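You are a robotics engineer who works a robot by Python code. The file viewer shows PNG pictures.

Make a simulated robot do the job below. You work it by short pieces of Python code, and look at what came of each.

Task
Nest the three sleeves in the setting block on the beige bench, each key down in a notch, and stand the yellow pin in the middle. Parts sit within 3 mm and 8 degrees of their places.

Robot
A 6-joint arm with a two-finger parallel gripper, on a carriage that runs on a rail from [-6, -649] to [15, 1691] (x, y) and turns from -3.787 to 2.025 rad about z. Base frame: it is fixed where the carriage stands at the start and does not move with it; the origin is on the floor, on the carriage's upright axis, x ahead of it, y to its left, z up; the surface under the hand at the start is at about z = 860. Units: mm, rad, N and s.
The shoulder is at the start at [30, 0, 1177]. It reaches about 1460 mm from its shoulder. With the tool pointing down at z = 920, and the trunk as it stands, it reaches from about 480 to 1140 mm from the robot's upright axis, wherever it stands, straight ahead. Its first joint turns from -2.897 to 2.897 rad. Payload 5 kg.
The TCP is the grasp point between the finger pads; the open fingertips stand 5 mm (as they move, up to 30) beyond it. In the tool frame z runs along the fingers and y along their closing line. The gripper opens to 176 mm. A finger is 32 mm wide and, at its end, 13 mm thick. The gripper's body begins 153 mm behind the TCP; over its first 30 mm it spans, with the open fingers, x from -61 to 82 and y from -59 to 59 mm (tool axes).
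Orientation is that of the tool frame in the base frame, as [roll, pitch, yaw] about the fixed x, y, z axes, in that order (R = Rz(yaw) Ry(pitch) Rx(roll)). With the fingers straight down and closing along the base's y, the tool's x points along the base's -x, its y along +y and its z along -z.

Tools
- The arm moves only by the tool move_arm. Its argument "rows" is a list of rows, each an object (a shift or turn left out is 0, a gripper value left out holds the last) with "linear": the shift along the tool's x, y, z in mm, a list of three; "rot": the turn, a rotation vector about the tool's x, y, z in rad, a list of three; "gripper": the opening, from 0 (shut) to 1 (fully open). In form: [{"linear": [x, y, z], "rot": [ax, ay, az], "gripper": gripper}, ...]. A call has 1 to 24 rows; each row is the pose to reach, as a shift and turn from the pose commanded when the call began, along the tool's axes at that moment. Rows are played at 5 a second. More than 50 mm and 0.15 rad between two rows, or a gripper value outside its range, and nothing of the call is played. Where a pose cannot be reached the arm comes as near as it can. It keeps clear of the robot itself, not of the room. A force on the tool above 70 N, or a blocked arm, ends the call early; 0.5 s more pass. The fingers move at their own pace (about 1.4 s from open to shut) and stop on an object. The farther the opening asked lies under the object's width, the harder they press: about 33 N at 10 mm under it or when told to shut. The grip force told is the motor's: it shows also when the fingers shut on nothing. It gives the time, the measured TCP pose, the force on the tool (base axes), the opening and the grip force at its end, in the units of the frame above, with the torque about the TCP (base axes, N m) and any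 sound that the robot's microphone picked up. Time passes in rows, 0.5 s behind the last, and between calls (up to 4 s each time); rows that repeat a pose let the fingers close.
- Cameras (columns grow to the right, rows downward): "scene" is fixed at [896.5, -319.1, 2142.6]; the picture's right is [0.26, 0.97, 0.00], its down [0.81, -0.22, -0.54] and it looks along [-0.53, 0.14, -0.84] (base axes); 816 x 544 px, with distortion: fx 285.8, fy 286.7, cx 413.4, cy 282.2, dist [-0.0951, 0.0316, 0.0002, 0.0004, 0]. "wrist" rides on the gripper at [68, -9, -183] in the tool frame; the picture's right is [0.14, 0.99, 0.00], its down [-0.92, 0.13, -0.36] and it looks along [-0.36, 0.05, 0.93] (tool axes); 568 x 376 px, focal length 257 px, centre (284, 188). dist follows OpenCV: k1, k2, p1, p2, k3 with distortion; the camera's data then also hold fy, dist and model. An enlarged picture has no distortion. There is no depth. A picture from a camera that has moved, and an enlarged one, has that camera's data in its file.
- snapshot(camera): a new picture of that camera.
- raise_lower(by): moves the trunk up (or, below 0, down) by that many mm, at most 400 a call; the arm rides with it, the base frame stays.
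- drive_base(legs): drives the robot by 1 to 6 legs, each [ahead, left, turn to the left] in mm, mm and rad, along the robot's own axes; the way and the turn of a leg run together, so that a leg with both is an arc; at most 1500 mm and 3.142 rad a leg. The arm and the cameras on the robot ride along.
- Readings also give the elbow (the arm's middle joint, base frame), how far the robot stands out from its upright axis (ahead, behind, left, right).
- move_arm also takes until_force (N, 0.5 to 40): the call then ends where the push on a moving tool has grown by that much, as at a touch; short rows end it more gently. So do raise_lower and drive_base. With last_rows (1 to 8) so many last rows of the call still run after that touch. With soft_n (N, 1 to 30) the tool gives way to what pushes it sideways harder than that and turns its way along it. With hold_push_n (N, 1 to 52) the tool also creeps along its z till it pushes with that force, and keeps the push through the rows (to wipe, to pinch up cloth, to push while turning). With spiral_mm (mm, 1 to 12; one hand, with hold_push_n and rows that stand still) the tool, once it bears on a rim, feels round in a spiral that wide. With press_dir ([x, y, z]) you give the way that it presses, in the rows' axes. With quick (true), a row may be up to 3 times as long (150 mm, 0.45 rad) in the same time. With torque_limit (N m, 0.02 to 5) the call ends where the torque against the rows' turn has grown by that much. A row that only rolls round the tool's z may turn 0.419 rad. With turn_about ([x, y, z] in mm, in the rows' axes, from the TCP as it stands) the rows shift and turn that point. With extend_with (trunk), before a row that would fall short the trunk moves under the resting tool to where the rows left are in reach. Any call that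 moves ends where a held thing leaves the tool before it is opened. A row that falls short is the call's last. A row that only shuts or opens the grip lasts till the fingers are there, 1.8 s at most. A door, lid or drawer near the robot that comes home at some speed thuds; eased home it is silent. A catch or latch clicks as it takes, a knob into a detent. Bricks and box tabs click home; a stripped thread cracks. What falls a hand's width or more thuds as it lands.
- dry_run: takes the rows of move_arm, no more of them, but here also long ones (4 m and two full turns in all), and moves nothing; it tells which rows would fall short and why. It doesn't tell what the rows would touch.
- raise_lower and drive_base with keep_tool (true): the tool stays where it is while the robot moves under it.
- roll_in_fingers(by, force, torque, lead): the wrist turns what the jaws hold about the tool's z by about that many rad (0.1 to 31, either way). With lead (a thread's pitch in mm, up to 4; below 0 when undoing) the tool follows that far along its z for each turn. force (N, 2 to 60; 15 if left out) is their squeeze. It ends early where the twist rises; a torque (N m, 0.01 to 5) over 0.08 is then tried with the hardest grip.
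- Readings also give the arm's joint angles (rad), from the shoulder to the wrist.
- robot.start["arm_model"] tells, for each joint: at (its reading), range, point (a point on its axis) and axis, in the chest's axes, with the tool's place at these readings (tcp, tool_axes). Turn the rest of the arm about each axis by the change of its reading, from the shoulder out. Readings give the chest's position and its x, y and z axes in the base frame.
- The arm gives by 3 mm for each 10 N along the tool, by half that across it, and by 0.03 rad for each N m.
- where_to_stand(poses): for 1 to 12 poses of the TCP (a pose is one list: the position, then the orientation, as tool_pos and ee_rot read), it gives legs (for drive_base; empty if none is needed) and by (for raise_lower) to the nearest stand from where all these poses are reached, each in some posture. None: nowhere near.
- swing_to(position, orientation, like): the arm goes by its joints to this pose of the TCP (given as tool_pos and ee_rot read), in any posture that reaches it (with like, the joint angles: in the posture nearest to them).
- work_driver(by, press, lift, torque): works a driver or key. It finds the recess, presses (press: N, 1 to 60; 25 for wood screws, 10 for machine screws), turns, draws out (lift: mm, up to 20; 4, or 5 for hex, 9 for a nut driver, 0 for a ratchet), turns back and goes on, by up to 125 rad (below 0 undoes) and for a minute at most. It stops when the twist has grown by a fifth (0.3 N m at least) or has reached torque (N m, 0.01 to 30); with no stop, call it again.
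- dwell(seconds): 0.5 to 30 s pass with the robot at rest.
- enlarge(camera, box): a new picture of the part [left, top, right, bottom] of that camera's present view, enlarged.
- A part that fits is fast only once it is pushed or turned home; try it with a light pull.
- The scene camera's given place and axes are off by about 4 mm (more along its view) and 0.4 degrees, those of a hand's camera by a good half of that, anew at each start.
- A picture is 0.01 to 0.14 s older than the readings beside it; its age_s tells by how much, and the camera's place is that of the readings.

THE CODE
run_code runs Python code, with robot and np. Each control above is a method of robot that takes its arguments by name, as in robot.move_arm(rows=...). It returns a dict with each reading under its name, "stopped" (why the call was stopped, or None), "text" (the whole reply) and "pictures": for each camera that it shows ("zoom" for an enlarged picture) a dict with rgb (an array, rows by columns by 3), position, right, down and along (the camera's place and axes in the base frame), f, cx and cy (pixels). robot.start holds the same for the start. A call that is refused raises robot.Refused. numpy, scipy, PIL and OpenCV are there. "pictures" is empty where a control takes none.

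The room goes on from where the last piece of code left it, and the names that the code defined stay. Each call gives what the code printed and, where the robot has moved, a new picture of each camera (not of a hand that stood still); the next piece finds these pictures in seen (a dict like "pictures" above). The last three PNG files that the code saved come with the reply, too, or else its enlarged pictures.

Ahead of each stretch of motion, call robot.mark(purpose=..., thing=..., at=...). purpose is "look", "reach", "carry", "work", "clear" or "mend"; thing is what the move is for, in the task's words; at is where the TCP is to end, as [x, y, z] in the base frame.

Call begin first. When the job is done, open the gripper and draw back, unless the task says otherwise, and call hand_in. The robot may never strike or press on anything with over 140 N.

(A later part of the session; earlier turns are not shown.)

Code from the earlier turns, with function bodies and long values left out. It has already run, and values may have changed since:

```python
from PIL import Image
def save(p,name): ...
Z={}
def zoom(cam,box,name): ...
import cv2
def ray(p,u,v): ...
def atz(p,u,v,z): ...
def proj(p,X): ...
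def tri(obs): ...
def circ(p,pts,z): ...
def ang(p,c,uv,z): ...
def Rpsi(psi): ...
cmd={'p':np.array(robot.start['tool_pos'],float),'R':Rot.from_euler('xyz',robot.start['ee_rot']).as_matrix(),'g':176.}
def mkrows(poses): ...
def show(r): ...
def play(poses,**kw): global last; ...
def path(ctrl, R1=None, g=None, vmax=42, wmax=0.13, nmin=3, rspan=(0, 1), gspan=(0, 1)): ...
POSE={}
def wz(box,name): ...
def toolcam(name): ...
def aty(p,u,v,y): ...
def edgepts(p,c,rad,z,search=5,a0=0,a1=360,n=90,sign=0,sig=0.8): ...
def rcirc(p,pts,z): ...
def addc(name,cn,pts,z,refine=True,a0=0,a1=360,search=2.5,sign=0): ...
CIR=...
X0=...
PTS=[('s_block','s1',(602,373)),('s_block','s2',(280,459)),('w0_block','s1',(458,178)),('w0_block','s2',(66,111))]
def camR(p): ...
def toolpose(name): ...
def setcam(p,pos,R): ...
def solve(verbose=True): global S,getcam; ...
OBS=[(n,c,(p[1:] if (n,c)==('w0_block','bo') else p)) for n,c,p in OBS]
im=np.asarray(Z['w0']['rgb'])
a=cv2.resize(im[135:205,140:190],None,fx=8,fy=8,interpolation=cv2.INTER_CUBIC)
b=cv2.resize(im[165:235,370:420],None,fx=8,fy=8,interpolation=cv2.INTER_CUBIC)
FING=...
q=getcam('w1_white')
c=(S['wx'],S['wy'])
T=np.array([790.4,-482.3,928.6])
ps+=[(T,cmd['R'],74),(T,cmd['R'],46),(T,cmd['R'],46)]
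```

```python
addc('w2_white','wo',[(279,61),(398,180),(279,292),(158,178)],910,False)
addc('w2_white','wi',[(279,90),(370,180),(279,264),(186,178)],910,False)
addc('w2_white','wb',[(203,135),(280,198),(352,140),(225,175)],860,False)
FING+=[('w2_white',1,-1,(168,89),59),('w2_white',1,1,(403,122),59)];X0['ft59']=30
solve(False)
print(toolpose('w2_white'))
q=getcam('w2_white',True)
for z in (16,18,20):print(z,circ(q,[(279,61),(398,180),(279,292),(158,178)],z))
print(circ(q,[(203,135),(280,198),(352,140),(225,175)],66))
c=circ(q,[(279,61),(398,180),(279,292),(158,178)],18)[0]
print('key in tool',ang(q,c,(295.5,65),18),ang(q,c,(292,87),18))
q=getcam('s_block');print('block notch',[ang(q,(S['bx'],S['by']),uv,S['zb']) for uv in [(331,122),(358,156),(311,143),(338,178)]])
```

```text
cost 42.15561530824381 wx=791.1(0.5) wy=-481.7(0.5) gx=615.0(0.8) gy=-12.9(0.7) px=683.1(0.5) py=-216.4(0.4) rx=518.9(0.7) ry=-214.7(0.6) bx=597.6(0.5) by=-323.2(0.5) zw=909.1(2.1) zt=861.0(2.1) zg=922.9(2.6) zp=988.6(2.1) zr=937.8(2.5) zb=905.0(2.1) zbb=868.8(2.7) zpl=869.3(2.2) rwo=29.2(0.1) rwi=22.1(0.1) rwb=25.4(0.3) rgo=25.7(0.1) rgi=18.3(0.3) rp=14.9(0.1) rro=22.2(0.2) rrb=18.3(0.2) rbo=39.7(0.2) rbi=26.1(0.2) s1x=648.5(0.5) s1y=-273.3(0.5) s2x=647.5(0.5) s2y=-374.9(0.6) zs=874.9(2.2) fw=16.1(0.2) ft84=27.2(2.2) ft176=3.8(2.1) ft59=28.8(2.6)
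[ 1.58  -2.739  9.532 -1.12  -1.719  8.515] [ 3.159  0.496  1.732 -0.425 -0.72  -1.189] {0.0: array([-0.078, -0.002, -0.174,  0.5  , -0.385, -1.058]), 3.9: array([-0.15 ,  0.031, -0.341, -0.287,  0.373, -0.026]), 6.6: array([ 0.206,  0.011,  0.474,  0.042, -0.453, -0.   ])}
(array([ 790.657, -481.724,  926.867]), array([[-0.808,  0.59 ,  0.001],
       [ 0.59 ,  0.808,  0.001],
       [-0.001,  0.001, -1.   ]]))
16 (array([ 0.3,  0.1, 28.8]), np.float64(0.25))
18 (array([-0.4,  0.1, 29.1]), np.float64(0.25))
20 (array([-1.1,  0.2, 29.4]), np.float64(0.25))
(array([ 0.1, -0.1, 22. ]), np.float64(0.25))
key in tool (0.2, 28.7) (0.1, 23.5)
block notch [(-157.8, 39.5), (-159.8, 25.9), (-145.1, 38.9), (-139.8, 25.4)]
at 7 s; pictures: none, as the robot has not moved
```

```python
robot.mark(purpose='carry',thing='white sleeve',at=[597.6,-323.2,937])
ps=path([[790.4,-482.3,1040],[640,-358,1050],[597.2,-323.8,1040],[597.2,-323.8,1002]],Rpsi(29.4),vmax=32,rspan=(0.15,0.95))
print(len(ps))
r=play(ps)
wz([214,100,354,225],'w3')
wz([245,103,335,163],'w3b')
```

```text
15
t 10.0 pos [596.5, -322.9, 1000.8] psi 29.43 zax [-0.002 -0.001 -1.   ] F [0.1, 0.0, -0.7] T [-0.02, -0.01, -0.02] open 58.9 ff 32.7 stopped None
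at 10 s; pictures: scene, wrist, w3.png, w3b.png
```

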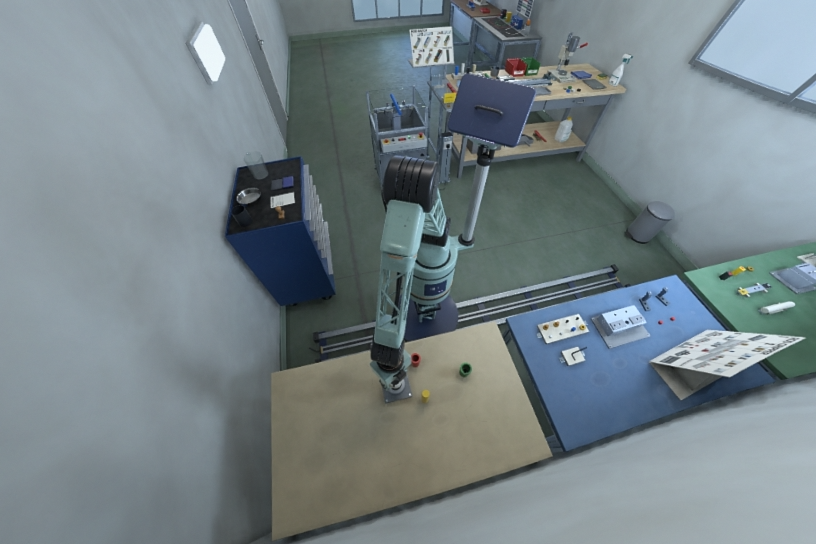

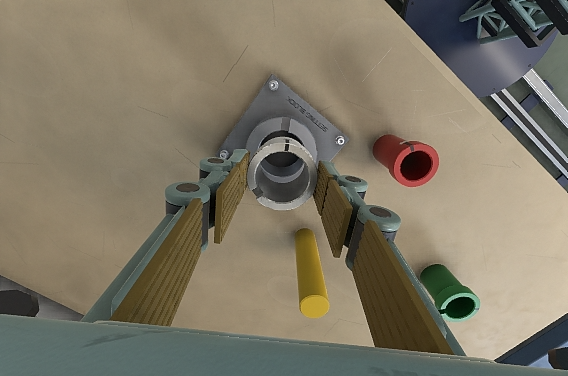

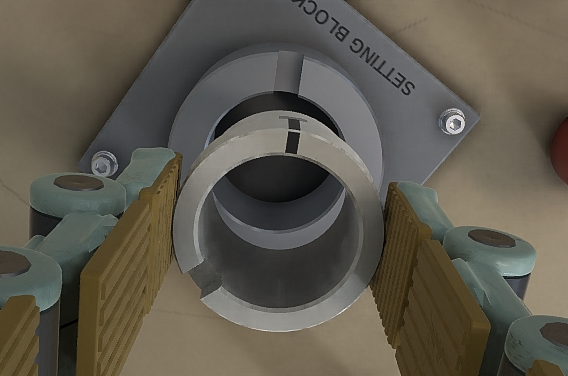

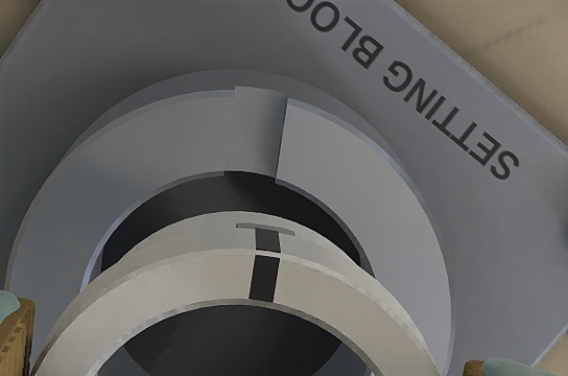

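```python
wz([360,128,454,191],'w3_red')
wz([402,260,496,323],'w3_green')
wz([240,222,390,322],'w3_pin')
```

```text
at 10 s; pictures: w3_red.png, w3_green.png, w3_pin.png
```

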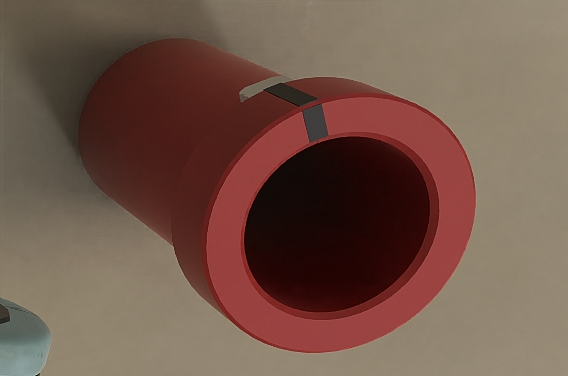

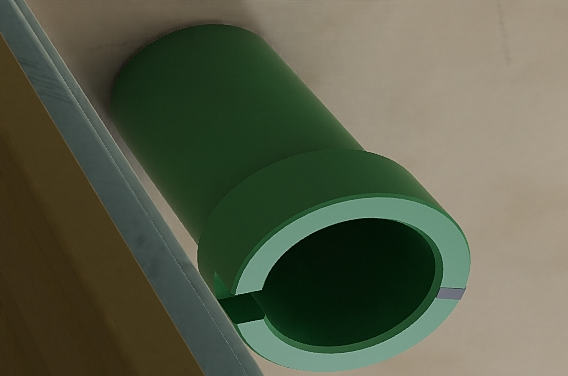

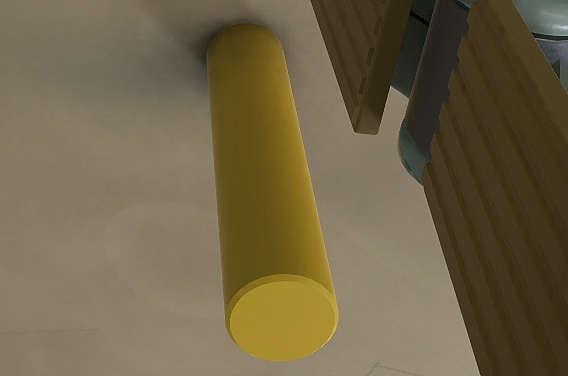

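```python
wz([236,112,332,192],'w3c')
def big(name,k=2,ov=None):
    im=cv2.resize(np.asarray(Z[name]['rgb']),None,fx=k,fy=k,interpolation=cv2.INTER_CUBIC)
    for P in (ov or []):
        for u,v in P: cv2.circle(im,(int(round((u+.5)*k-.5)),int(round((v+.5)*k-.5))),1,(255,0,255),-1)
    Image.fromarray(im).save(name+'.png')
def cpts(q,c,r,z,n=72):
    A=np.linspace(0,2*np.pi,n,endpoint=False);return proj(q,np.stack([c[0]+r*np.cos(A),c[1]+r*np.sin(A),np.full(n,z)],1))
q=getcam('w3c');b=(S['bx'],S['by'])
big('w3c',2,[cpts(q,b,S['rbo'],S['zb']),cpts(q,b,S['rbi'],S['zb'])])
print(toolpose('w3c'))
```

```text
(array([ 596.246, -323.651, 1001.051]), array([[-0.871, -0.492, -0.001],
       [-0.492,  0.871, -0.002],
       [ 0.001, -0.001, -1.   ]]))
at 10 s; pictures: w3c.png
```

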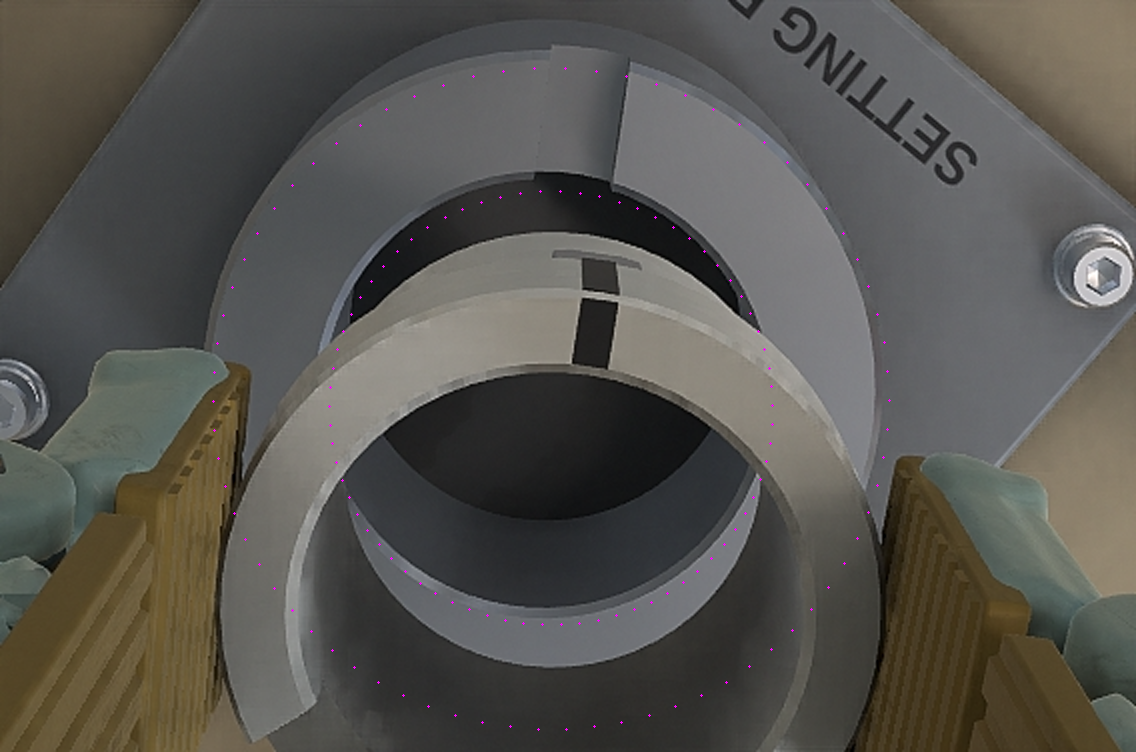

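```python
h=lambda L:[((u+.5)/2-.5,(v+.5)/2-.5) for u,v in L]
BO=h([(510,52),(207,335),(882,400),(690,72),(300,153)]);BI=h([(500,183),(381,250),(555,607),(420,560),(690,552),(690,228)])
addc('w3c','bo',BO,905,False);addc('w3c','bi',BI,905,False)
addc('w3c','bb',h([(550,520),(388,440),(708,435),(460,499)]),869,False)
addc('w3c','bbo',h([(545,19),(400,61),(690,60)]),869,False)
X0.update(s3x=547,s3y=-272,rri=15.3,rgb=21.5)
PTS+=[('w3c','s3',h([(1103,276)])[0]),('s_block','s3',(528,50)),('w3','s2',(102.5,166))]
addc('w3_red','ro',[(365,92),(476,200),(315,352),(201,250)],938,False)
addc('w3_red','ri',[(355,137),(430,205),(325,312),(244,240)],938,False)
addc('w3_red','rbo',[(175,38),(110,68),(79,135)],860,False)
addc('w3_green','go',[(375,192),(471,262),(330,372),(262,238)],923,False)
addc('w3_green','gi',[(435,265),(330,347),(264,305)],923,False)
CIR['gbo']=('g','zt','rgb')
addc('w3_green','gbo',[(215,23),(150,43),(111,95)],860,False)
addc('w3_pin','po',[(282,274),(339,315),(282,361),(225,320)],988,False)
addc('w3_pin','pb',[(206,58),(245,23),(282,48)],860,False)
for k in X0:
    if k in S: X0[k]=S[k]
solve()
q=getcam('w3c',True)
for z in (93,95,97,99):print(z,circ(q,BO,z),circ(q,BI,z))
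print('sleeve bottom',circ(q,h([(552,667),(400,600),(715,590),(758,490),(347,500)]),66),circ(q,h([(555,232),(420,272),(700,275)]),66))
```

```text
w1_white wo [-0.    0.    0.12  0.2 ]
w1_white wi [ 0.03 -0.01 -0.06  0.12]
w1_white wb [ 0.04 -0.08  0.23 -0.  ]
w_white wo [-0.05 -0.04 -0.04  0.14]
w_white wbo [ 0.26 -0.22 -0.04  0.02]
s_white wo [ 0.11  0.16 -0.2  -0.03]
s_white wb [-0.27 -0.28  0.13  0.44]
w_green go [-0.11 -0.04 -0.22 -0.17]
w_green gb [ 0.11  0.02 -0.13 -0.15]
s_green go [-0.38 -0.27  0.01 -0.09]
s_red ro [-0.04 -0.25 -0.26 -0.13]
s_red rbo [-0.08 -0.03  0.01]
w0_pin po [-0.1  -0.01  0.11  0.04]
w0_pin pb [ 0.47 -0.   -0.06]
s_pin po [-0.24 -0.47 -0.09 -0.19]
s_pin pb [ 0.14 -0.16  0.24]
s_block bo [-0.31 -0.3  -0.67 -0.45]
s_block bi [ 0.46  0.41  0.27 -0.04]
s_block bb [-0.22  0.9   0.31  0.05]
w0_block bo [ 1.1  -0.03  0.06 -0.06]
w0_block bbo [ 0.26 -0.23  0.11]
w2_white wo [-0.16 -0.26  0.53 -0.34]
w2_white wi [ 0.17  0.07 -0.17  0.01]
w2_white wb [ 0.13 -0.   -0.16 -0.35]
w3c bo [-0.05  0.37 -0.05  1.03 -0.06]
w3c bi [-0.27 -0.16  0.14 -0.76 -0.08  0.2 ]
w3c bb [-0.03  0.11 -0.2  -0.08]
w3c bbo [ 0.2  -0.32 -0.38]
w3_red ro [0.02 0.14 0.04 0.08]
w3_red ri [-0.12 -0.07  0.01  0.2 ]
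w3_red rbo [ 0.22 -0.13 -0.02]
w3_green go [0.21 0.22 0.32 0.17]
w3_green gi [-0.04  0.05  0.12]
w3_green gbo [ 0.13  0.01 -0.14]
w3_pin po [ 0.01  0.14  0.01 -0.01]
w3_pin pb [ 0.1  -0.04 -0.21]
w1_fl [-0.284  0.378]
w1_fl [-0.095  0.403]
w1_fr [-0.258 -0.279]
w1_fr [-0.002  0.041]
w0 [ 0.576 -0.132]
w0 [ 0.107 -0.182]
w0 [ 0.162 -0.389]
w0 [-0.35   0.271]
w2_white [-0.152  0.29 ]
w2_white [-0.321 -0.552]
cost 77.55806926020634 wx=791.3(0.5) wy=-482.2(0.4) gx=614.3(0.6) gy=-13.0(0.6) px=683.0(0.4) py=-216.7(0.4) rx=518.4(0.5) ry=-215.3(0.5) bx=597.1(0.4) by=-324.0(0.4) zw=908.7(2.0) zt=860.3(2.0) zg=922.6(2.0) zp=988.4(2.0) zr=936.9(2.0) zb=903.9(2.0) zbb=867.2(2.1) zpl=868.4(2.0) rwo=29.3(0.1) rwi=22.2(0.1) rwb=25.5(0.2) rgo=25.9(0.1) rgi=18.5(0.1) rp=14.9(0.1) rro=22.5(0.1) rrb=18.3(0.2) rbo=39.8(0.1) rbi=25.9(0.1) s1x=648.3(0.5) s1y=-273.8(0.5) s2x=647.3(0.5) s2y=-375.6(0.5) zs=874.3(2.1) fw=16.0(0.2) ft84=26.5(2.1) ft176=3.2(2.0) ft59=28.0(2.5) s3x=546.5(0.5) s3y=-272.8(0.5) rri=15.2(0.1) rgb=22.3(0.4)
[ 1.469 -3.399 10.775 -0.783 -1.971  9.896] [ 2.7    0.39   1.263 -0.573  0.694 -2.189] {0.0: array([-0.374, -0.055, -0.163,  0.974, -0.502, -0.725]), 3.9: array([-0.137, -0.267, -0.315, -0.651,  0.264, -0.022]), 6.6: array([ 0.13 , -0.266,  0.397, -0.108, -0.476, -0.002]), 10.0: array([ 0.355,  0.789,  0.043, -0.552,  0.471,  0.436])}
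93 (array([ 1.3, -1.2, 39.3]), np.float64(0.63)) (array([ 1.1, -0.9, 25.4]), np.float64(0.36))
95 (array([ 0.8, -1.1, 39.6]), np.float64(0.63)) (array([ 0.6, -0.8, 25.5]), np.float64(0.36))
97 (array([ 0.3, -1.1, 39.9]), np.float64(0.64)) (array([ 0.1, -0.8, 25.7]), np.float64(0.36))
99 (array([-0.2, -1. , 40.2]), np.float64(0.64)) (array([-0.4, -0.7, 25.9]), np.float64(0.36))
sleeve bottom (array([-0.2, -0.1, 22. ]), np.float64(0.13)) (array([-1.4,  0.7, 26.5]), np.float64(0.0))
at 10 s; pictures: none, as the robot has not moved
```

```python
q=getcam('w3c',True)
c=(0,-.9)
P1=np.vstack([edgepts(q,c,25.9,97.5,search=3,a0=a,a1=b,n=12,sign=1) for a,b in [(-50,-15),(15,50)]])
P2=edgepts(q,c,25.9,97.5,search=3,a0=125,a1=235,n=30,sign=1)
print('bore top',rcirc(q,np.vstack([P1,P2]),97.5))
P3=edgepts(q,c,25.9,133.5,search=4,a0=125,a1=235,n=30,sign=1);print('bore floor',rcirc(q,P3,133.5))
P4=edgepts(q,(0,0),22.1,66.3,search=3,a0=110,a1=250,n=30,sign=-1);print('sleeve bottom',rcirc(q,P4,66.3))
print('notch',[ang(q,c,uv,96.8) for uv in h([(551,60),(628,68),(535,173),(613,183)])])
print('key',[ang(q,(0,0),uv,33) for uv in h([(553,255),(640,267)])])
big('w3c',2,[P1,P2,P3,P4])
```

```text
bore top (array([ 0.1 , -1.34, 26.25]), np.float64(0.07))
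bore floor (array([-0.24, -1.43, 25.66]), np.float64(0.04))
sleeve bottom (array([-0.16, -0.12, 22.21]), np.float64(0.02))
notch [(-7.2, 38.8), (5.6, 39.0), (-10.8, 26.3), (8.8, 26.3)]
key [(-7.8, 28.8), (7.8, 28.9)]
at 10 s; pictures: w3c.png
```

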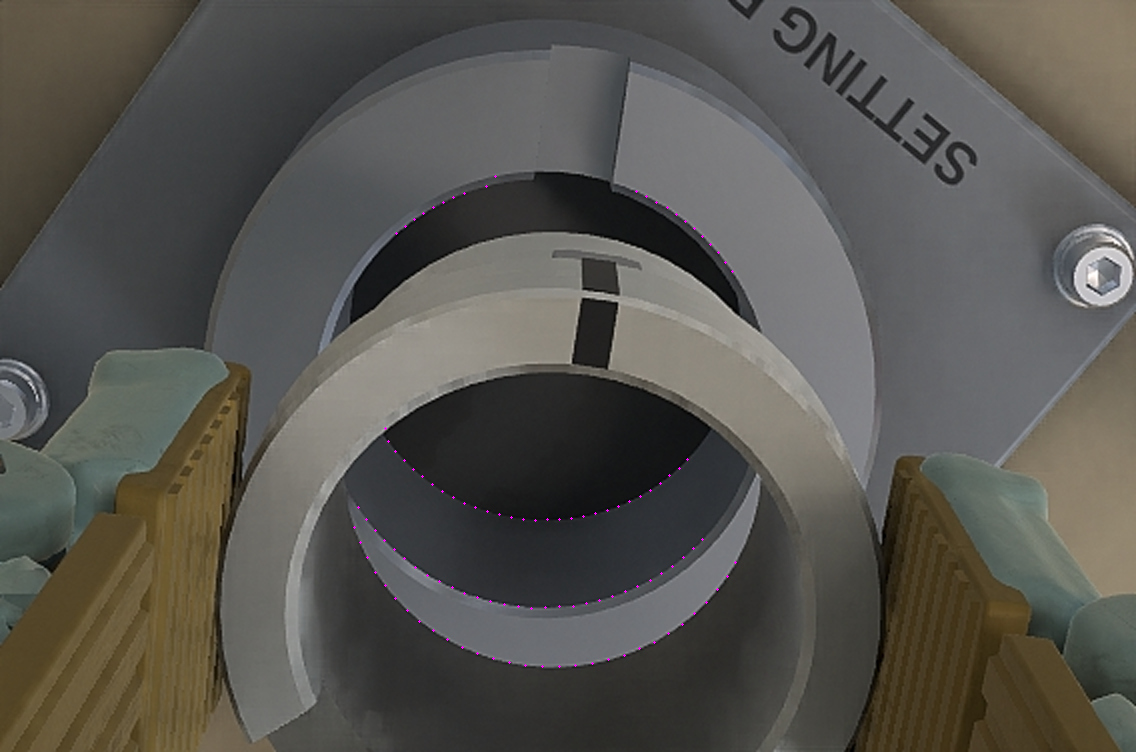

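```python
p0=cmd['p'].copy();d=cmd['R']@np.array([0.2,-1.2,0]);R=cmd['R']
ps=[(p0+d*min(1,s/15)+[0,0,-s],R,None) for s in [5,10,15,20,25,29,33,37,42,47,52,56,59,62,64,66,68,69.5]]
r=play(ps,until_force=7);print(r['text']);B_cmd=(p0+d)[:2]
wz([214,110,354,235],'w4');print(toolpose('w4'))
```

```text
t 14.0 pos [597.1, -324.4, 937.5] psi 29.43 zax [-0.004 -0.001 -1.   ] F [-3.7, 0.7, 0.3] T [0.0, 0.14, -0.03] open 58.9 ff 32.6 stopped stopped in row 17: the force on the tool changed by as much as was asked; the commanded pose now lies on the row's line, as far along as the tool got
time: 14.0
tool_pos: [597.1, -324.4, 937.5]
ee_rot: [3.14, -0.004, -2.628]
wrist_force: [-3.7, 0.7, 0.3]
ft_torque: [0.0, 0.14, -0.03]
opening: 58.9
finger_force: 32.6
joint angles: [0.518, 0.623, 0.0, 2.084, -0.005, 0.438, -1.026]
elbow: [389.7, -205.0, 1679.2]
joints allow a turn about the tool's z of: [4.014, -1.92]
trunk travel left (down, up): [-144.0, 206.0]
robot x, y, heading: [1.4, -1.4, -0.001]
stands out: [669.0, 247.0, 1922.0, 880.0]
chest position: [-1.7, 0.4, 1176.2]
chest axes: [[1.0, 0.0, 0.0001], [0.0, 1.0, 0.0], [-0.0001, 0.0, 1.0]]
stopped in row 17: the force on the tool changed by as much as was asked; the commanded pose now lies on the row's line, as far along as the tool got
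(array([ 597.221, -325.381,  936.859]), array([[-0.871, -0.491, -0.004],
       [-0.491,  0.871, -0.001],
       [ 0.004,  0.001, -1.   ]]))
at 14 s; pictures: scene, wrist, w4.png
```

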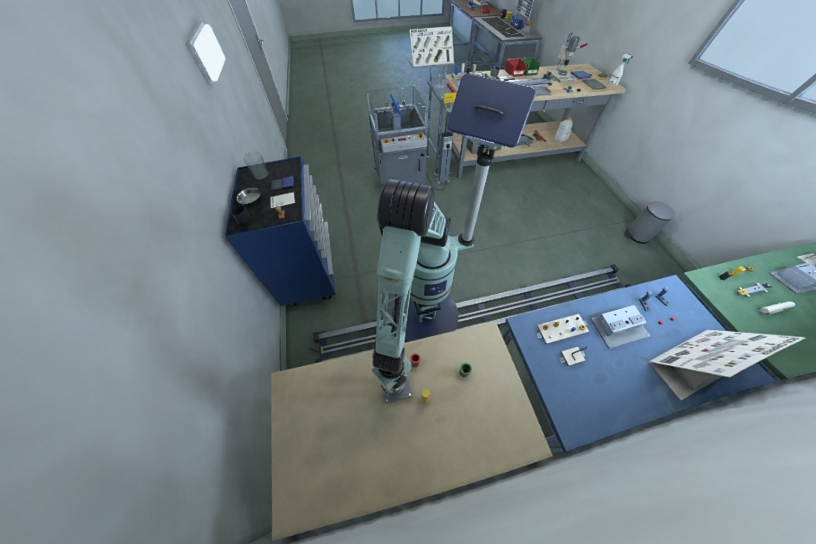

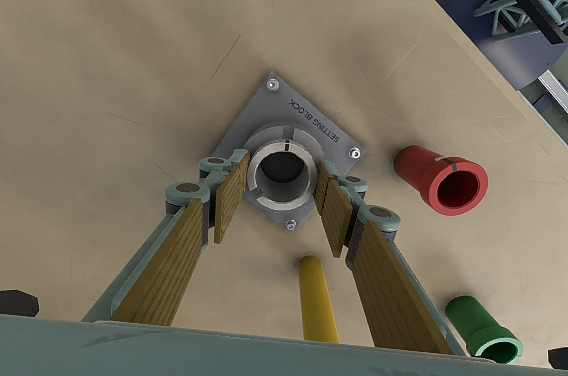

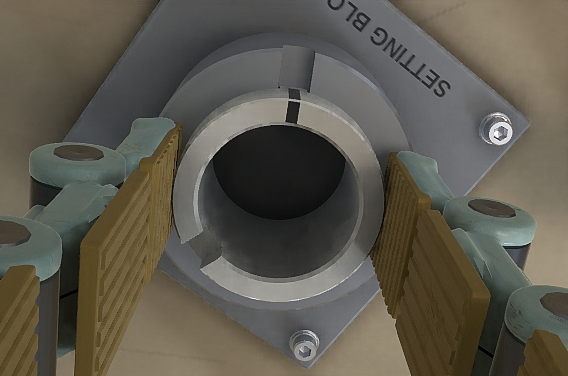

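```python
cmd['p']=np.array([*B_cmd,937.9]);cmd['R']=R
wz([250,115,330,168],'w4k')
wz([385,138,505,218],'w4_red')
q=getcam('w3_green');c=(S['gx'],S['gy']);print('green key',ang(q,c,(451,293.5),S['zg']+.7),'notch',[ang(q,c,uv,S['zg']+.7) for uv in [(234,294),(261,289),(238,323),(264,318)]])
q=getcam('w_green');print('green key',ang(q,c,(387,118),S['zg']+.7),'notch',[ang(q,c,uv,S['zg']+.7) for uv in [(184,252),(205,229),(214,286),(236,261)]])
q=getcam('w3_red');c=(S['rx'],S['ry']);print('red key',ang(q,c,(315,123),S['zr']+.7))
q=getcam('w4',True)
c=circ(q,[(279,97),(384,205),(279,303),(172,203)],18)[0];print(c,'white notch (tool)',[ang(q,(-.2,0),uv,17.5) for uv in [(182,243),(203,230),(200,268),(221,255)]])
for z in (31,33,35):print(z,rcirc(getcam('w4k',True),edgepts(getcam('w4k',True),(0,0),39.8,33,search=5,a0=-50,a1=50,n=40),z))
```

```text
green key (122.6, 22.7) notch [(-47.9, 25.7), (-50.8, 19.9), (-27.6, 25.2), (-24.8, 19.6)]
green key (122.9, 22.5) notch [(-47.1, 25.8), (-49.9, 19.8), (-26.8, 25.6), (-23.6, 19.2)]
red key (-120.1, 19.0)
[-0.6 -0.  29.4] white notch (tool) [(-120.9, 29.2), (-117.7, 22.2), (-138.6, 29.2), (-140.9, 22.0)]
31 (array([ 0.19,  0.18, 39.75]), np.float64(0.02))
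33 (array([-0.44,  0.26, 40.12]), np.float64(0.02))
35 (array([-1.08,  0.34, 40.49]), np.float64(0.02))
at 14 s; pictures: w4k.png, w4_red.png
```

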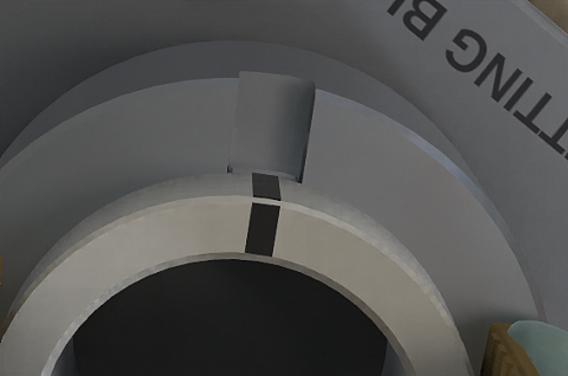

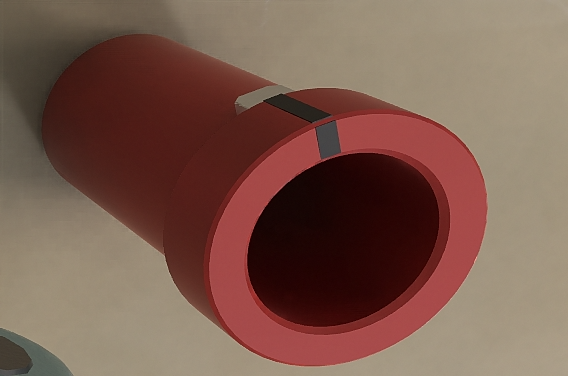

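```python
robot.mark(purpose='clear',thing='white sleeve',at=[597,-325,938])
p=cmd['p'].copy()
r=play([(p,cmd['R'],76)])
robot.mark(purpose='reach',thing='green sleeve',at=[614.3,-13,941.5])
G=np.array([614.3,-13.3,942.6])
ps=path([[p[0],p[1],1080],[600,-260,1060],[612,-60,1060],[G[0],G[1],1080],G],Rpsi(0),g=72,vmax=36,rspan=(0.15,0.8),gspan=(.3,.4))
print(len(ps));print(np.array([x[0] for x in ps]).round(0))
r=play(ps)
wz([214,115,354,225],'w5');print(toolpose('w5'))
zoom('scene',[378,368,414,395],'s5')
```

```text
t 14.7 pos [598.8, -324.5, 937.8] psi 29.43 zax [-0.004 -0.001 -1.   ] F [-0.5, 0.1, -0.1] T [0.02, 0.02, 0.03] open 75.6 ff 0.1 stopped None
18
[[ 598. -325.  949.]
 [ 598. -324.  965.]
 [ 598. -321.  985.]
 [ 598. -313. 1007.]
 [ 599. -296. 1029.]
 [ 600. -269. 1044.]
 [ 602. -238. 1052.]
 [ 604. -204. 1057.]
 [ 606. -169. 1059.]
 [ 608. -134. 1058.]
 [ 609. -100. 1055.]
 [ 611.  -68. 1047.]
 [ 613.  -42. 1033.]
 [ 614.  -24. 1012.]
 [ 614.  -17.  989.]
 [ 614.  -14.  970.]
 [ 614.  -13.  954.]
 [ 614.  -13.  943.]]
t 18.8 pos [613.7, -14.3, 943.1] psi 0.09 zax [ 0.002  0.004 -1.   ] F [-0.4, 0.5, 0.7] T [0.05, -0.05, -0.01] open 72.9 ff 0.0 stopped None
(array([613.177, -14.113, 943.017]), array([[-1.   , -0.003,  0.001],
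       [-0.003,  1.   ,  0.002],
       [-0.001,  0.002, -1.   ]]))
at 19 s; pictures: scene, wrist, w5.png, s5.png
```

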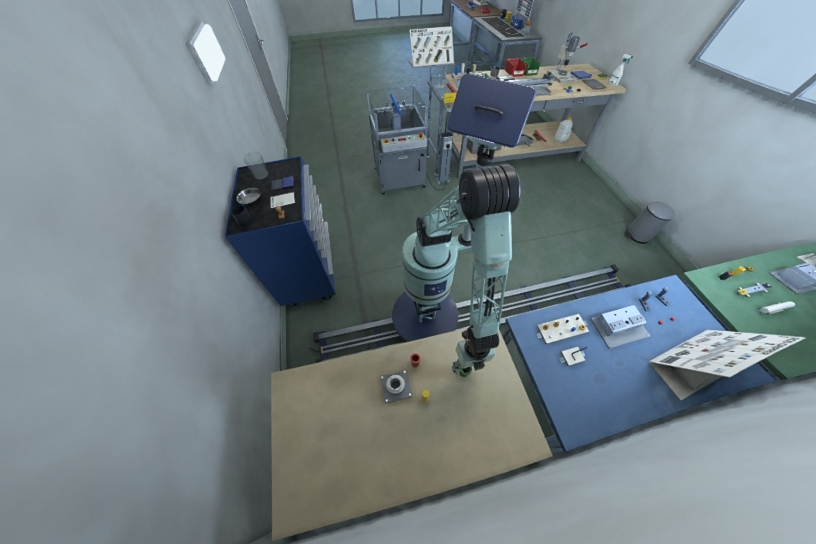

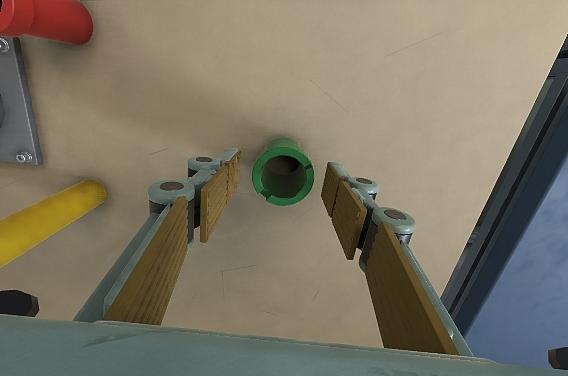

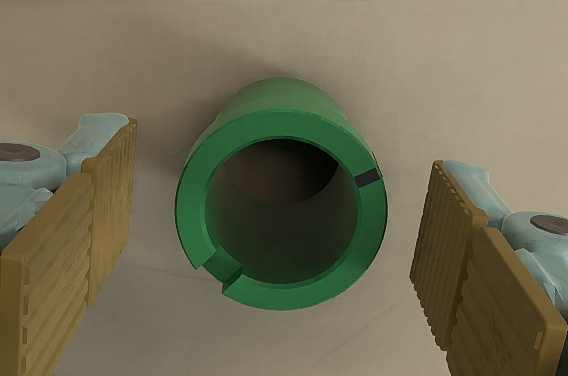

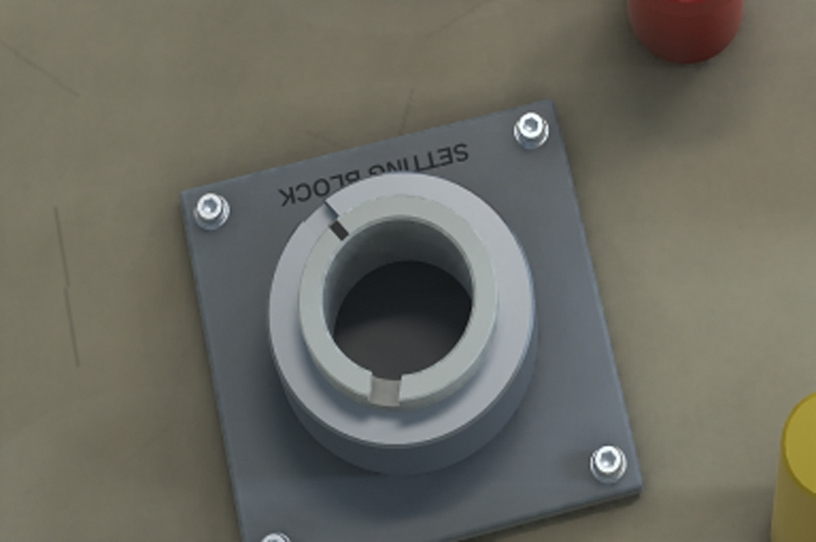

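```python
q=getcam('w5',True)
for z in (19,21,23):print(z,circ(q,[(281,110),(387,212),(281,311),(175,212)],z))
P=edgepts(q,(-1,0.5),18.5,82.7,search=6,a0=120,a1=240,n=30);print('bottom',rcirc(q,P,82.7),circ(q,[(228,175),(283,204),(338,165),(320,190)],82.7))
q=getcam('s5');c=circ(q,[(400,195),(498,297),(300,298),(420,401)],918.5)[0];print(c,'key',ang(q,c,(339,231),918.5),'notch',[ang(q,c,uv,918.5) for uv in [(368,398),(372,376),(399,403),(402,379)]])
```

```text
19 (array([-0.5,  0.9, 25.6]), np.float64(0.01))
21 (array([-1.2,  0.9, 25.9]), np.float64(0.01))
23 (array([-1.9,  1. , 26.2]), np.float64(0.01))
bottom (array([-0.22,  0.56, 18.85]), np.float64(0.06)) (array([ 0.1,  0.5, 18.9]), np.float64(0.0))
[ 598.1 -323.9   29.5] key (-150.7, 26.8) notch [(-30.6, 29.2), (-32.6, 23.1), (-12.7, 29.5), (-10.5, 22.9)]
at 19 s; pictures: none, as the robot has not moved
```

```python
T=cmd['p']+cmd['R']@np.array([-0.8,0.8,1.8])
r=play([(T,cmd['R'],64),(T,cmd['R'],39),(T,cmd['R'],39)])
wz([226,130,340,215],'w6');print(toolpose('w6'),cmd['p']);big('w6',2)
```

```text
t 19.7 pos [614.5, -13.6, 941.9] psi 0.21 zax [ 0.002  0.004 -1.   ] F [-0.3, -0.6, -0.2] T [0.02, 0.02, 0.01] open 51.3 ff 32.2 stopped None
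(array([613.467, -13.741, 942.173]), array([[-1.   , -0.005,  0.002],
       [-0.005,  1.   ,  0.003],
       [-0.002,  0.003, -1.   ]])) [615.1 -12.5 940.8]
at 20 s; pictures: scene, wrist, w6.png
```

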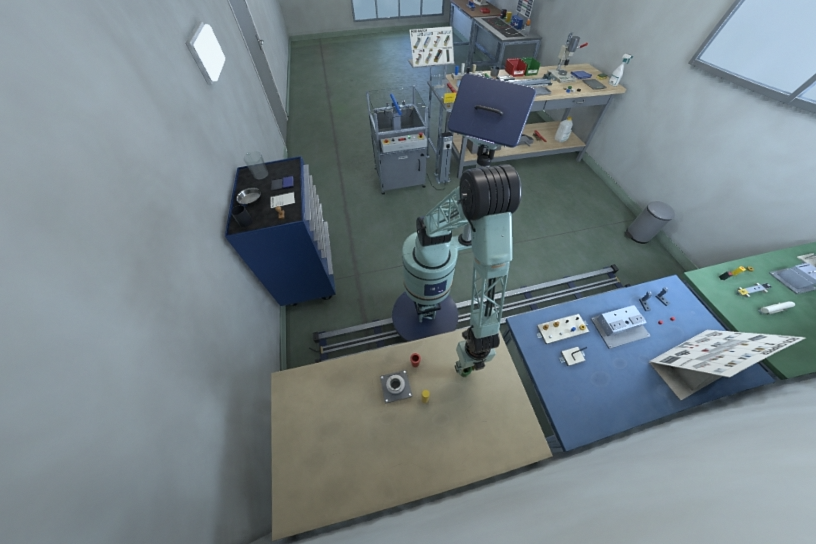

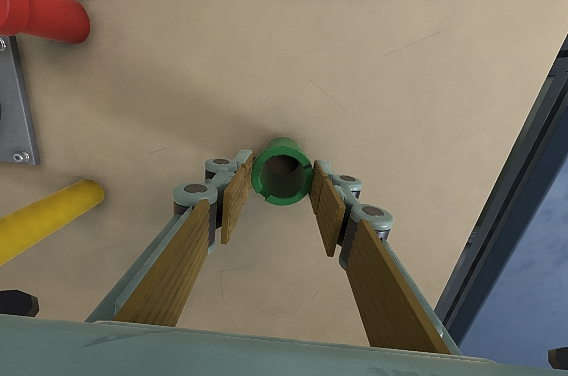

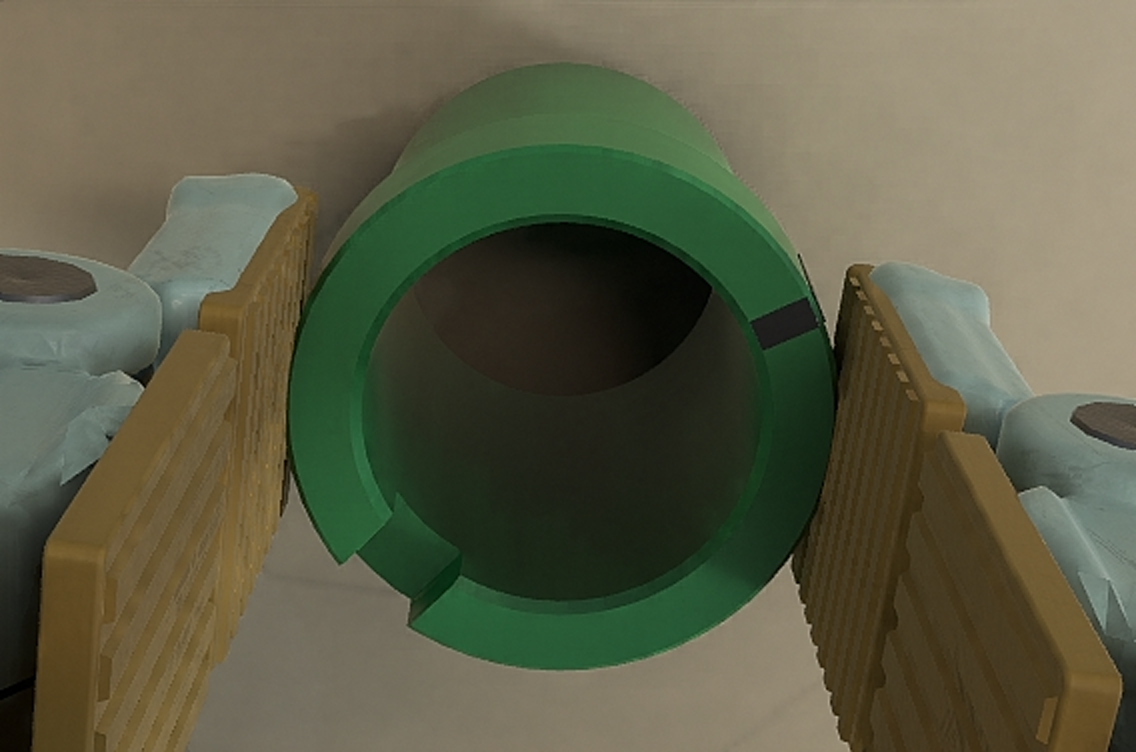

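```python
q=getcam('w6',True)
for z in (18.5,19.5,20.5):print(z,circ(q,h([(563,143),(837,405),(563,670),(288,410)]),z),circ(q,h([(563,223),(762,410),(563,601),(362,410)]),z))
c=circ(q,h([(563,143),(837,405),(563,670),(288,410)]),19.5)[0]
ks=[ang(q,c,uv,18.8) for uv in h([(749,322),(763,350),(806,298),(819,326)])];print('key',ks)
ns=[ang(q,c,uv,18.8) for uv in h([(341,564),(394,514),(411,627),(461,574)])];print('notch',ns)
gk=np.mean([k[0] for k in ks]);gn=np.mean([k[0] for k in ns]);print(gk,gn)
print('bottom',rcirc(q,edgepts(q,(0,0),18.5,81.8,search=6,a0=120,a1=240,n=30),81.8))
# base angle = 180+psi-toolangle
psi=-21.3-180+gk;print('psi',psi)
def trap(N,a=3,b=3,d0=0,d1=0):
    M=N-d0-d1;v=np.minimum(1,np.minimum(np.arange(1,M+1)/(a+1),np.arange(M,0,-1)/(b+1)))
    return np.r_[np.zeros(d0),np.cumsum(v)/v.sum(),np.ones(d1)]
assert abs(psi+144)<3
robot.mark(purpose='carry',thing='green sleeve',at=[597.2,-324.5,952])
p=cmd['p'].copy();E=np.array([597.2,-324.9,1020])
ps=path([[p[0],p[1],1085],[610,-90,1075],[598,-290,1080],[E[0],E[1],1075],E],nmin=22)
ps=[(a[0],Rpsi(psi*w),None) for a,w in zip(ps,trap(22,3,3,1,0))]
print(robot.dry_run(rows=mkrows(ps))['text'])
r=play(ps);psi_g=psi
wz([232,108,338,212],'w7');print(toolpose('w7'),cmd['p']);big('w7',2)
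```

```text
18.5 (array([ 0.1,  0.1, 25.7]), np.float64(0.16)) (array([ 0.1,  0. , 18.6]), np.float64(0.03))
19.5 (array([-0.2,  0.1, 25.8]), np.float64(0.16)) (array([-0.2,  0.1, 18.7]), np.float64(0.03))
20.5 (array([-0.6,  0.2, 26. ]), np.float64(0.16)) (array([-0.5,  0.1, 18.8]), np.float64(0.03))
key [(53.0, 19.7), (61.7, 19.8), (54.1, 25.3), (60.8, 25.3)]
notch [(-132.4, 25.7), (-128.4, 18.5), (-153.2, 25.7), (-156.0, 18.3)]
57.400000000000006 -142.5
bottom (array([ 0.15, -0.25, 18.74]), np.float64(0.03))
psi -143.9
every row is in reach
t 24.6 pos [597.3, -324.1, 1020.5] psi -143.85 zax [-0.004  0.005 -1.   ] F [0.5, -0.5, 0.1] T [-0.03, 0.01, 0.0] open 51.3 ff 32.9 stopped None
(array([ 597.905, -323.503, 1020.291]), array([[ 0.807,  0.59 , -0.003],
       [ 0.591, -0.807,  0.005],
       [ 0.   , -0.006, -1.   ]])) [ 597.2 -324.9 1020. ]
at 25 s; pictures: scene, wrist, w7.png
```

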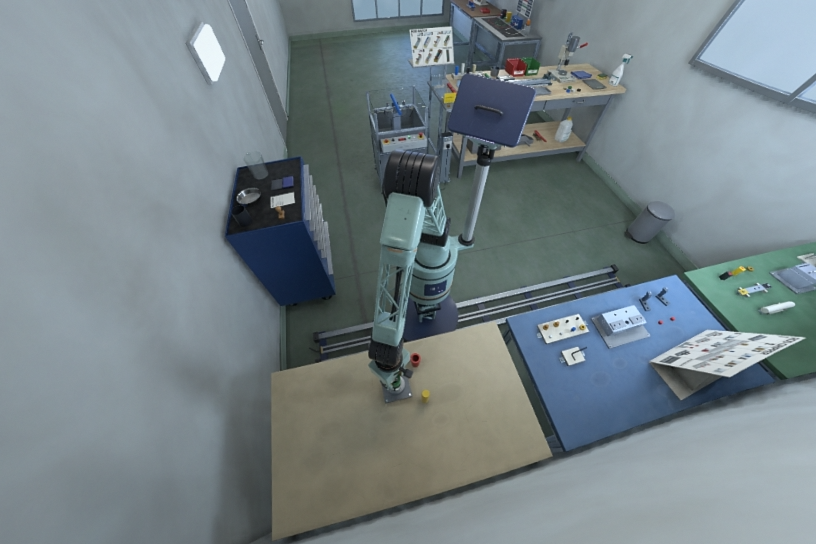

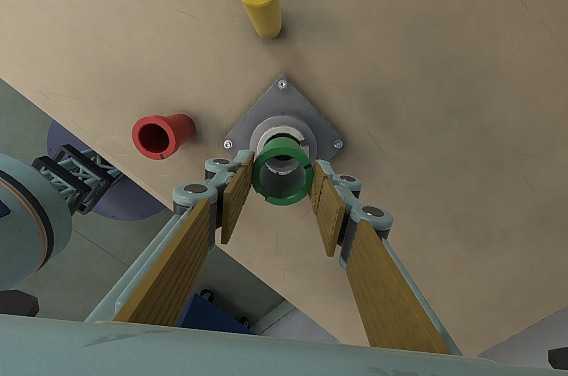

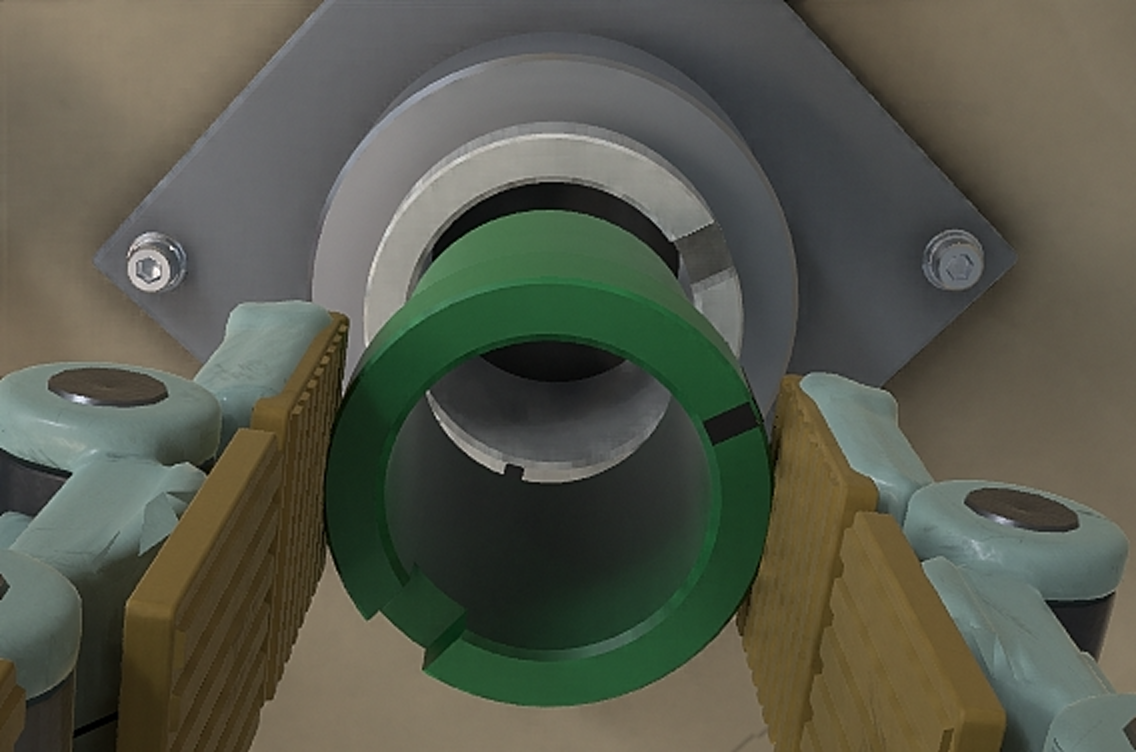

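```python
wz([242,120,326,180],'w7b')
q=getcam('w7b',True);zt=102.3
c=(0,0)
for it in range(2):
    P1=edgepts(q,c,22.2,zt,search=5-2*it,a0=-60,a1=40,n=30,sign=1)
    P2=edgepts(q,c,22.2,zt,search=3,a0=125,a1=235,n=30,sign=1)
    cc=rcirc(q,np.vstack([P1,P2]),zt);print('white bore',cc);c=cc[0]
P3=edgepts(q,(0,0),18.7,81.8,search=4,a0=115,a1=245,n=30,sign=-1);print('green bottom',rcirc(q,P3,81.8))
P5=edgepts(q,(0,0),21.8,81,search=4,a0=-50,a1=40,n=30,sign=-1);print('green bottom outer',rcirc(q,P5,81))
q2=getcam('w7',True)
P4=edgepts(q2,c,39.8,zt+14,search=4,a0=-80,a1=90,n=50,sign=-1);print('block',rcirc(q2,P4,zt+14))
print('notch',[ang(q2,c,uv,zt-.7) for uv in h([(673,241),(714,221),(692,285),(734,264)])],'white key',ang(q2,c,h([(514,472)])[0],zt-.7))
print('screws',[atz(q2,*uv,146) for uv in h([(149,269),(959,265)])])
big('w7b',2,[P1,P2,P3,P5])
wz([122,105,208,165],'w7_red')
```

```text
white bore (array([ 0.39,  0.34, 22.25]), np.float64(0.02))
white bore (array([ 0.39,  0.36, 22.25]), np.float64(0.02))
green bottom (array([ 0.1 , -0.21, 18.75]), np.float64(0.02))
green bottom outer (array([ 0.11, -0.21, 21.96]), np.float64(0.01))
block (array([ 0.21,  0.12, 40.04]), np.float64(0.05))
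notch [(45.8, 22.7), (48.1, 29.5), (64.9, 22.4), (62.5, 29.5)] white key (-173.1, 24.5)
screws [array([ -9.82 , -70.898, 146.   ]), array([ 10.968,  71.623, 146.   ])]
at 25 s; pictures: w7b.png, w7_red.png
```

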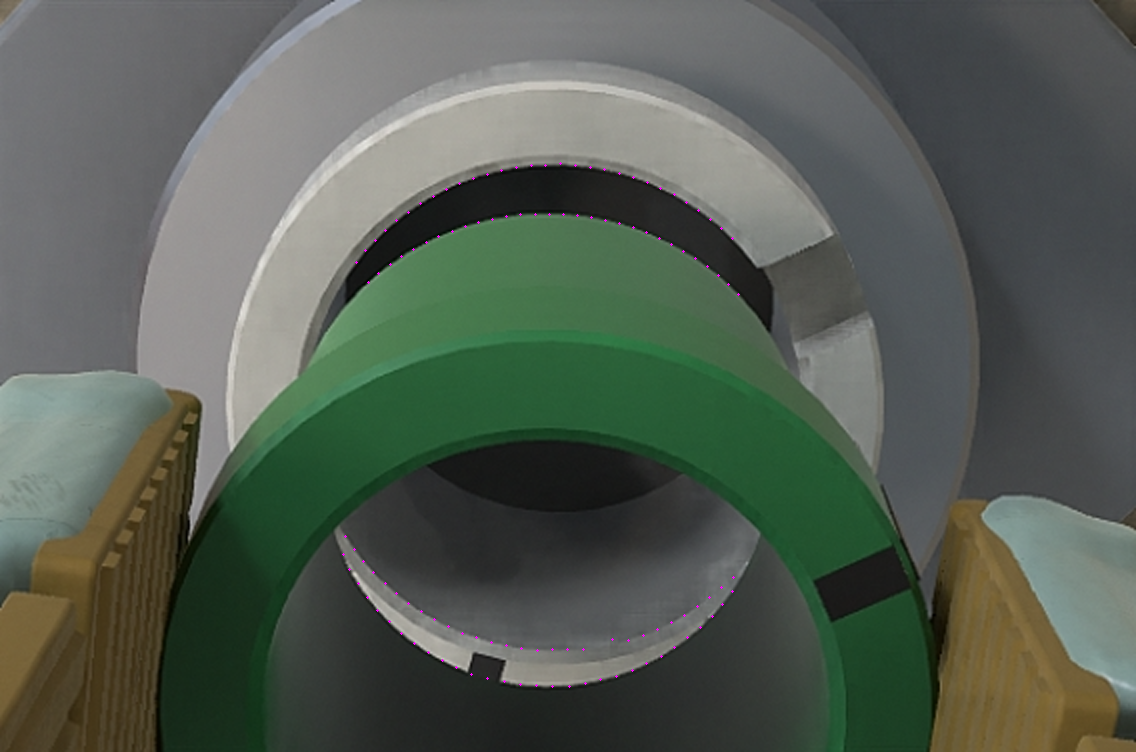

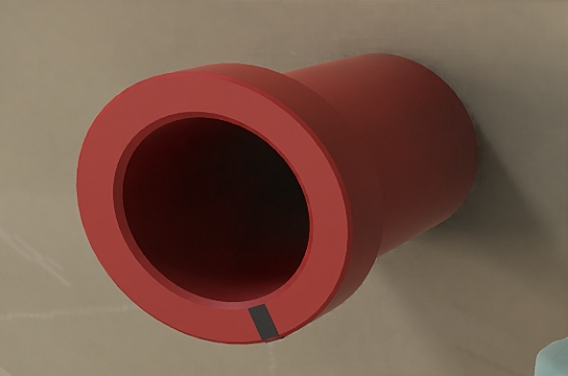

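```python
p0=cmd['p'].copy();d=cmd['R']@np.array([0.3,0.45,0]);psi_g+=0.2;R=Rpsi(psi_g)
ps=[(p0+d*min(1,s/10)+[0,0,-s],R,None) for s in [5,10,14,18,21,24,28,33,38,43,48,53,57,61,64,66.5,69,71,73,74.5]]
r=play(ps,until_force=7);B_cmd=(p0+d)[:2]
wz([222,115,346,225],'w8');print(toolpose('w8'));big('w8',2)
```

```text
t 28.8 pos [597.7, -323.3, 952.7] psi -143.73 zax [ 0.002  0.004 -1.   ] F [0.7, 0.4, 0.6] T [-0.04, 0.0, -0.02] open 51.3 ff 32.4 stopped stopped in row 18: the force on the tool changed by as much as was asked; the commanded pose now lies on the row's line, as far along as the tool got
(array([ 598.356, -323.056,  952.761]), array([[ 0.806,  0.592,  0.003],
       [ 0.592, -0.806,  0.004],
       [ 0.005, -0.002, -1.   ]]))
at 29 s; pictures: scene, wrist, w8.png
```

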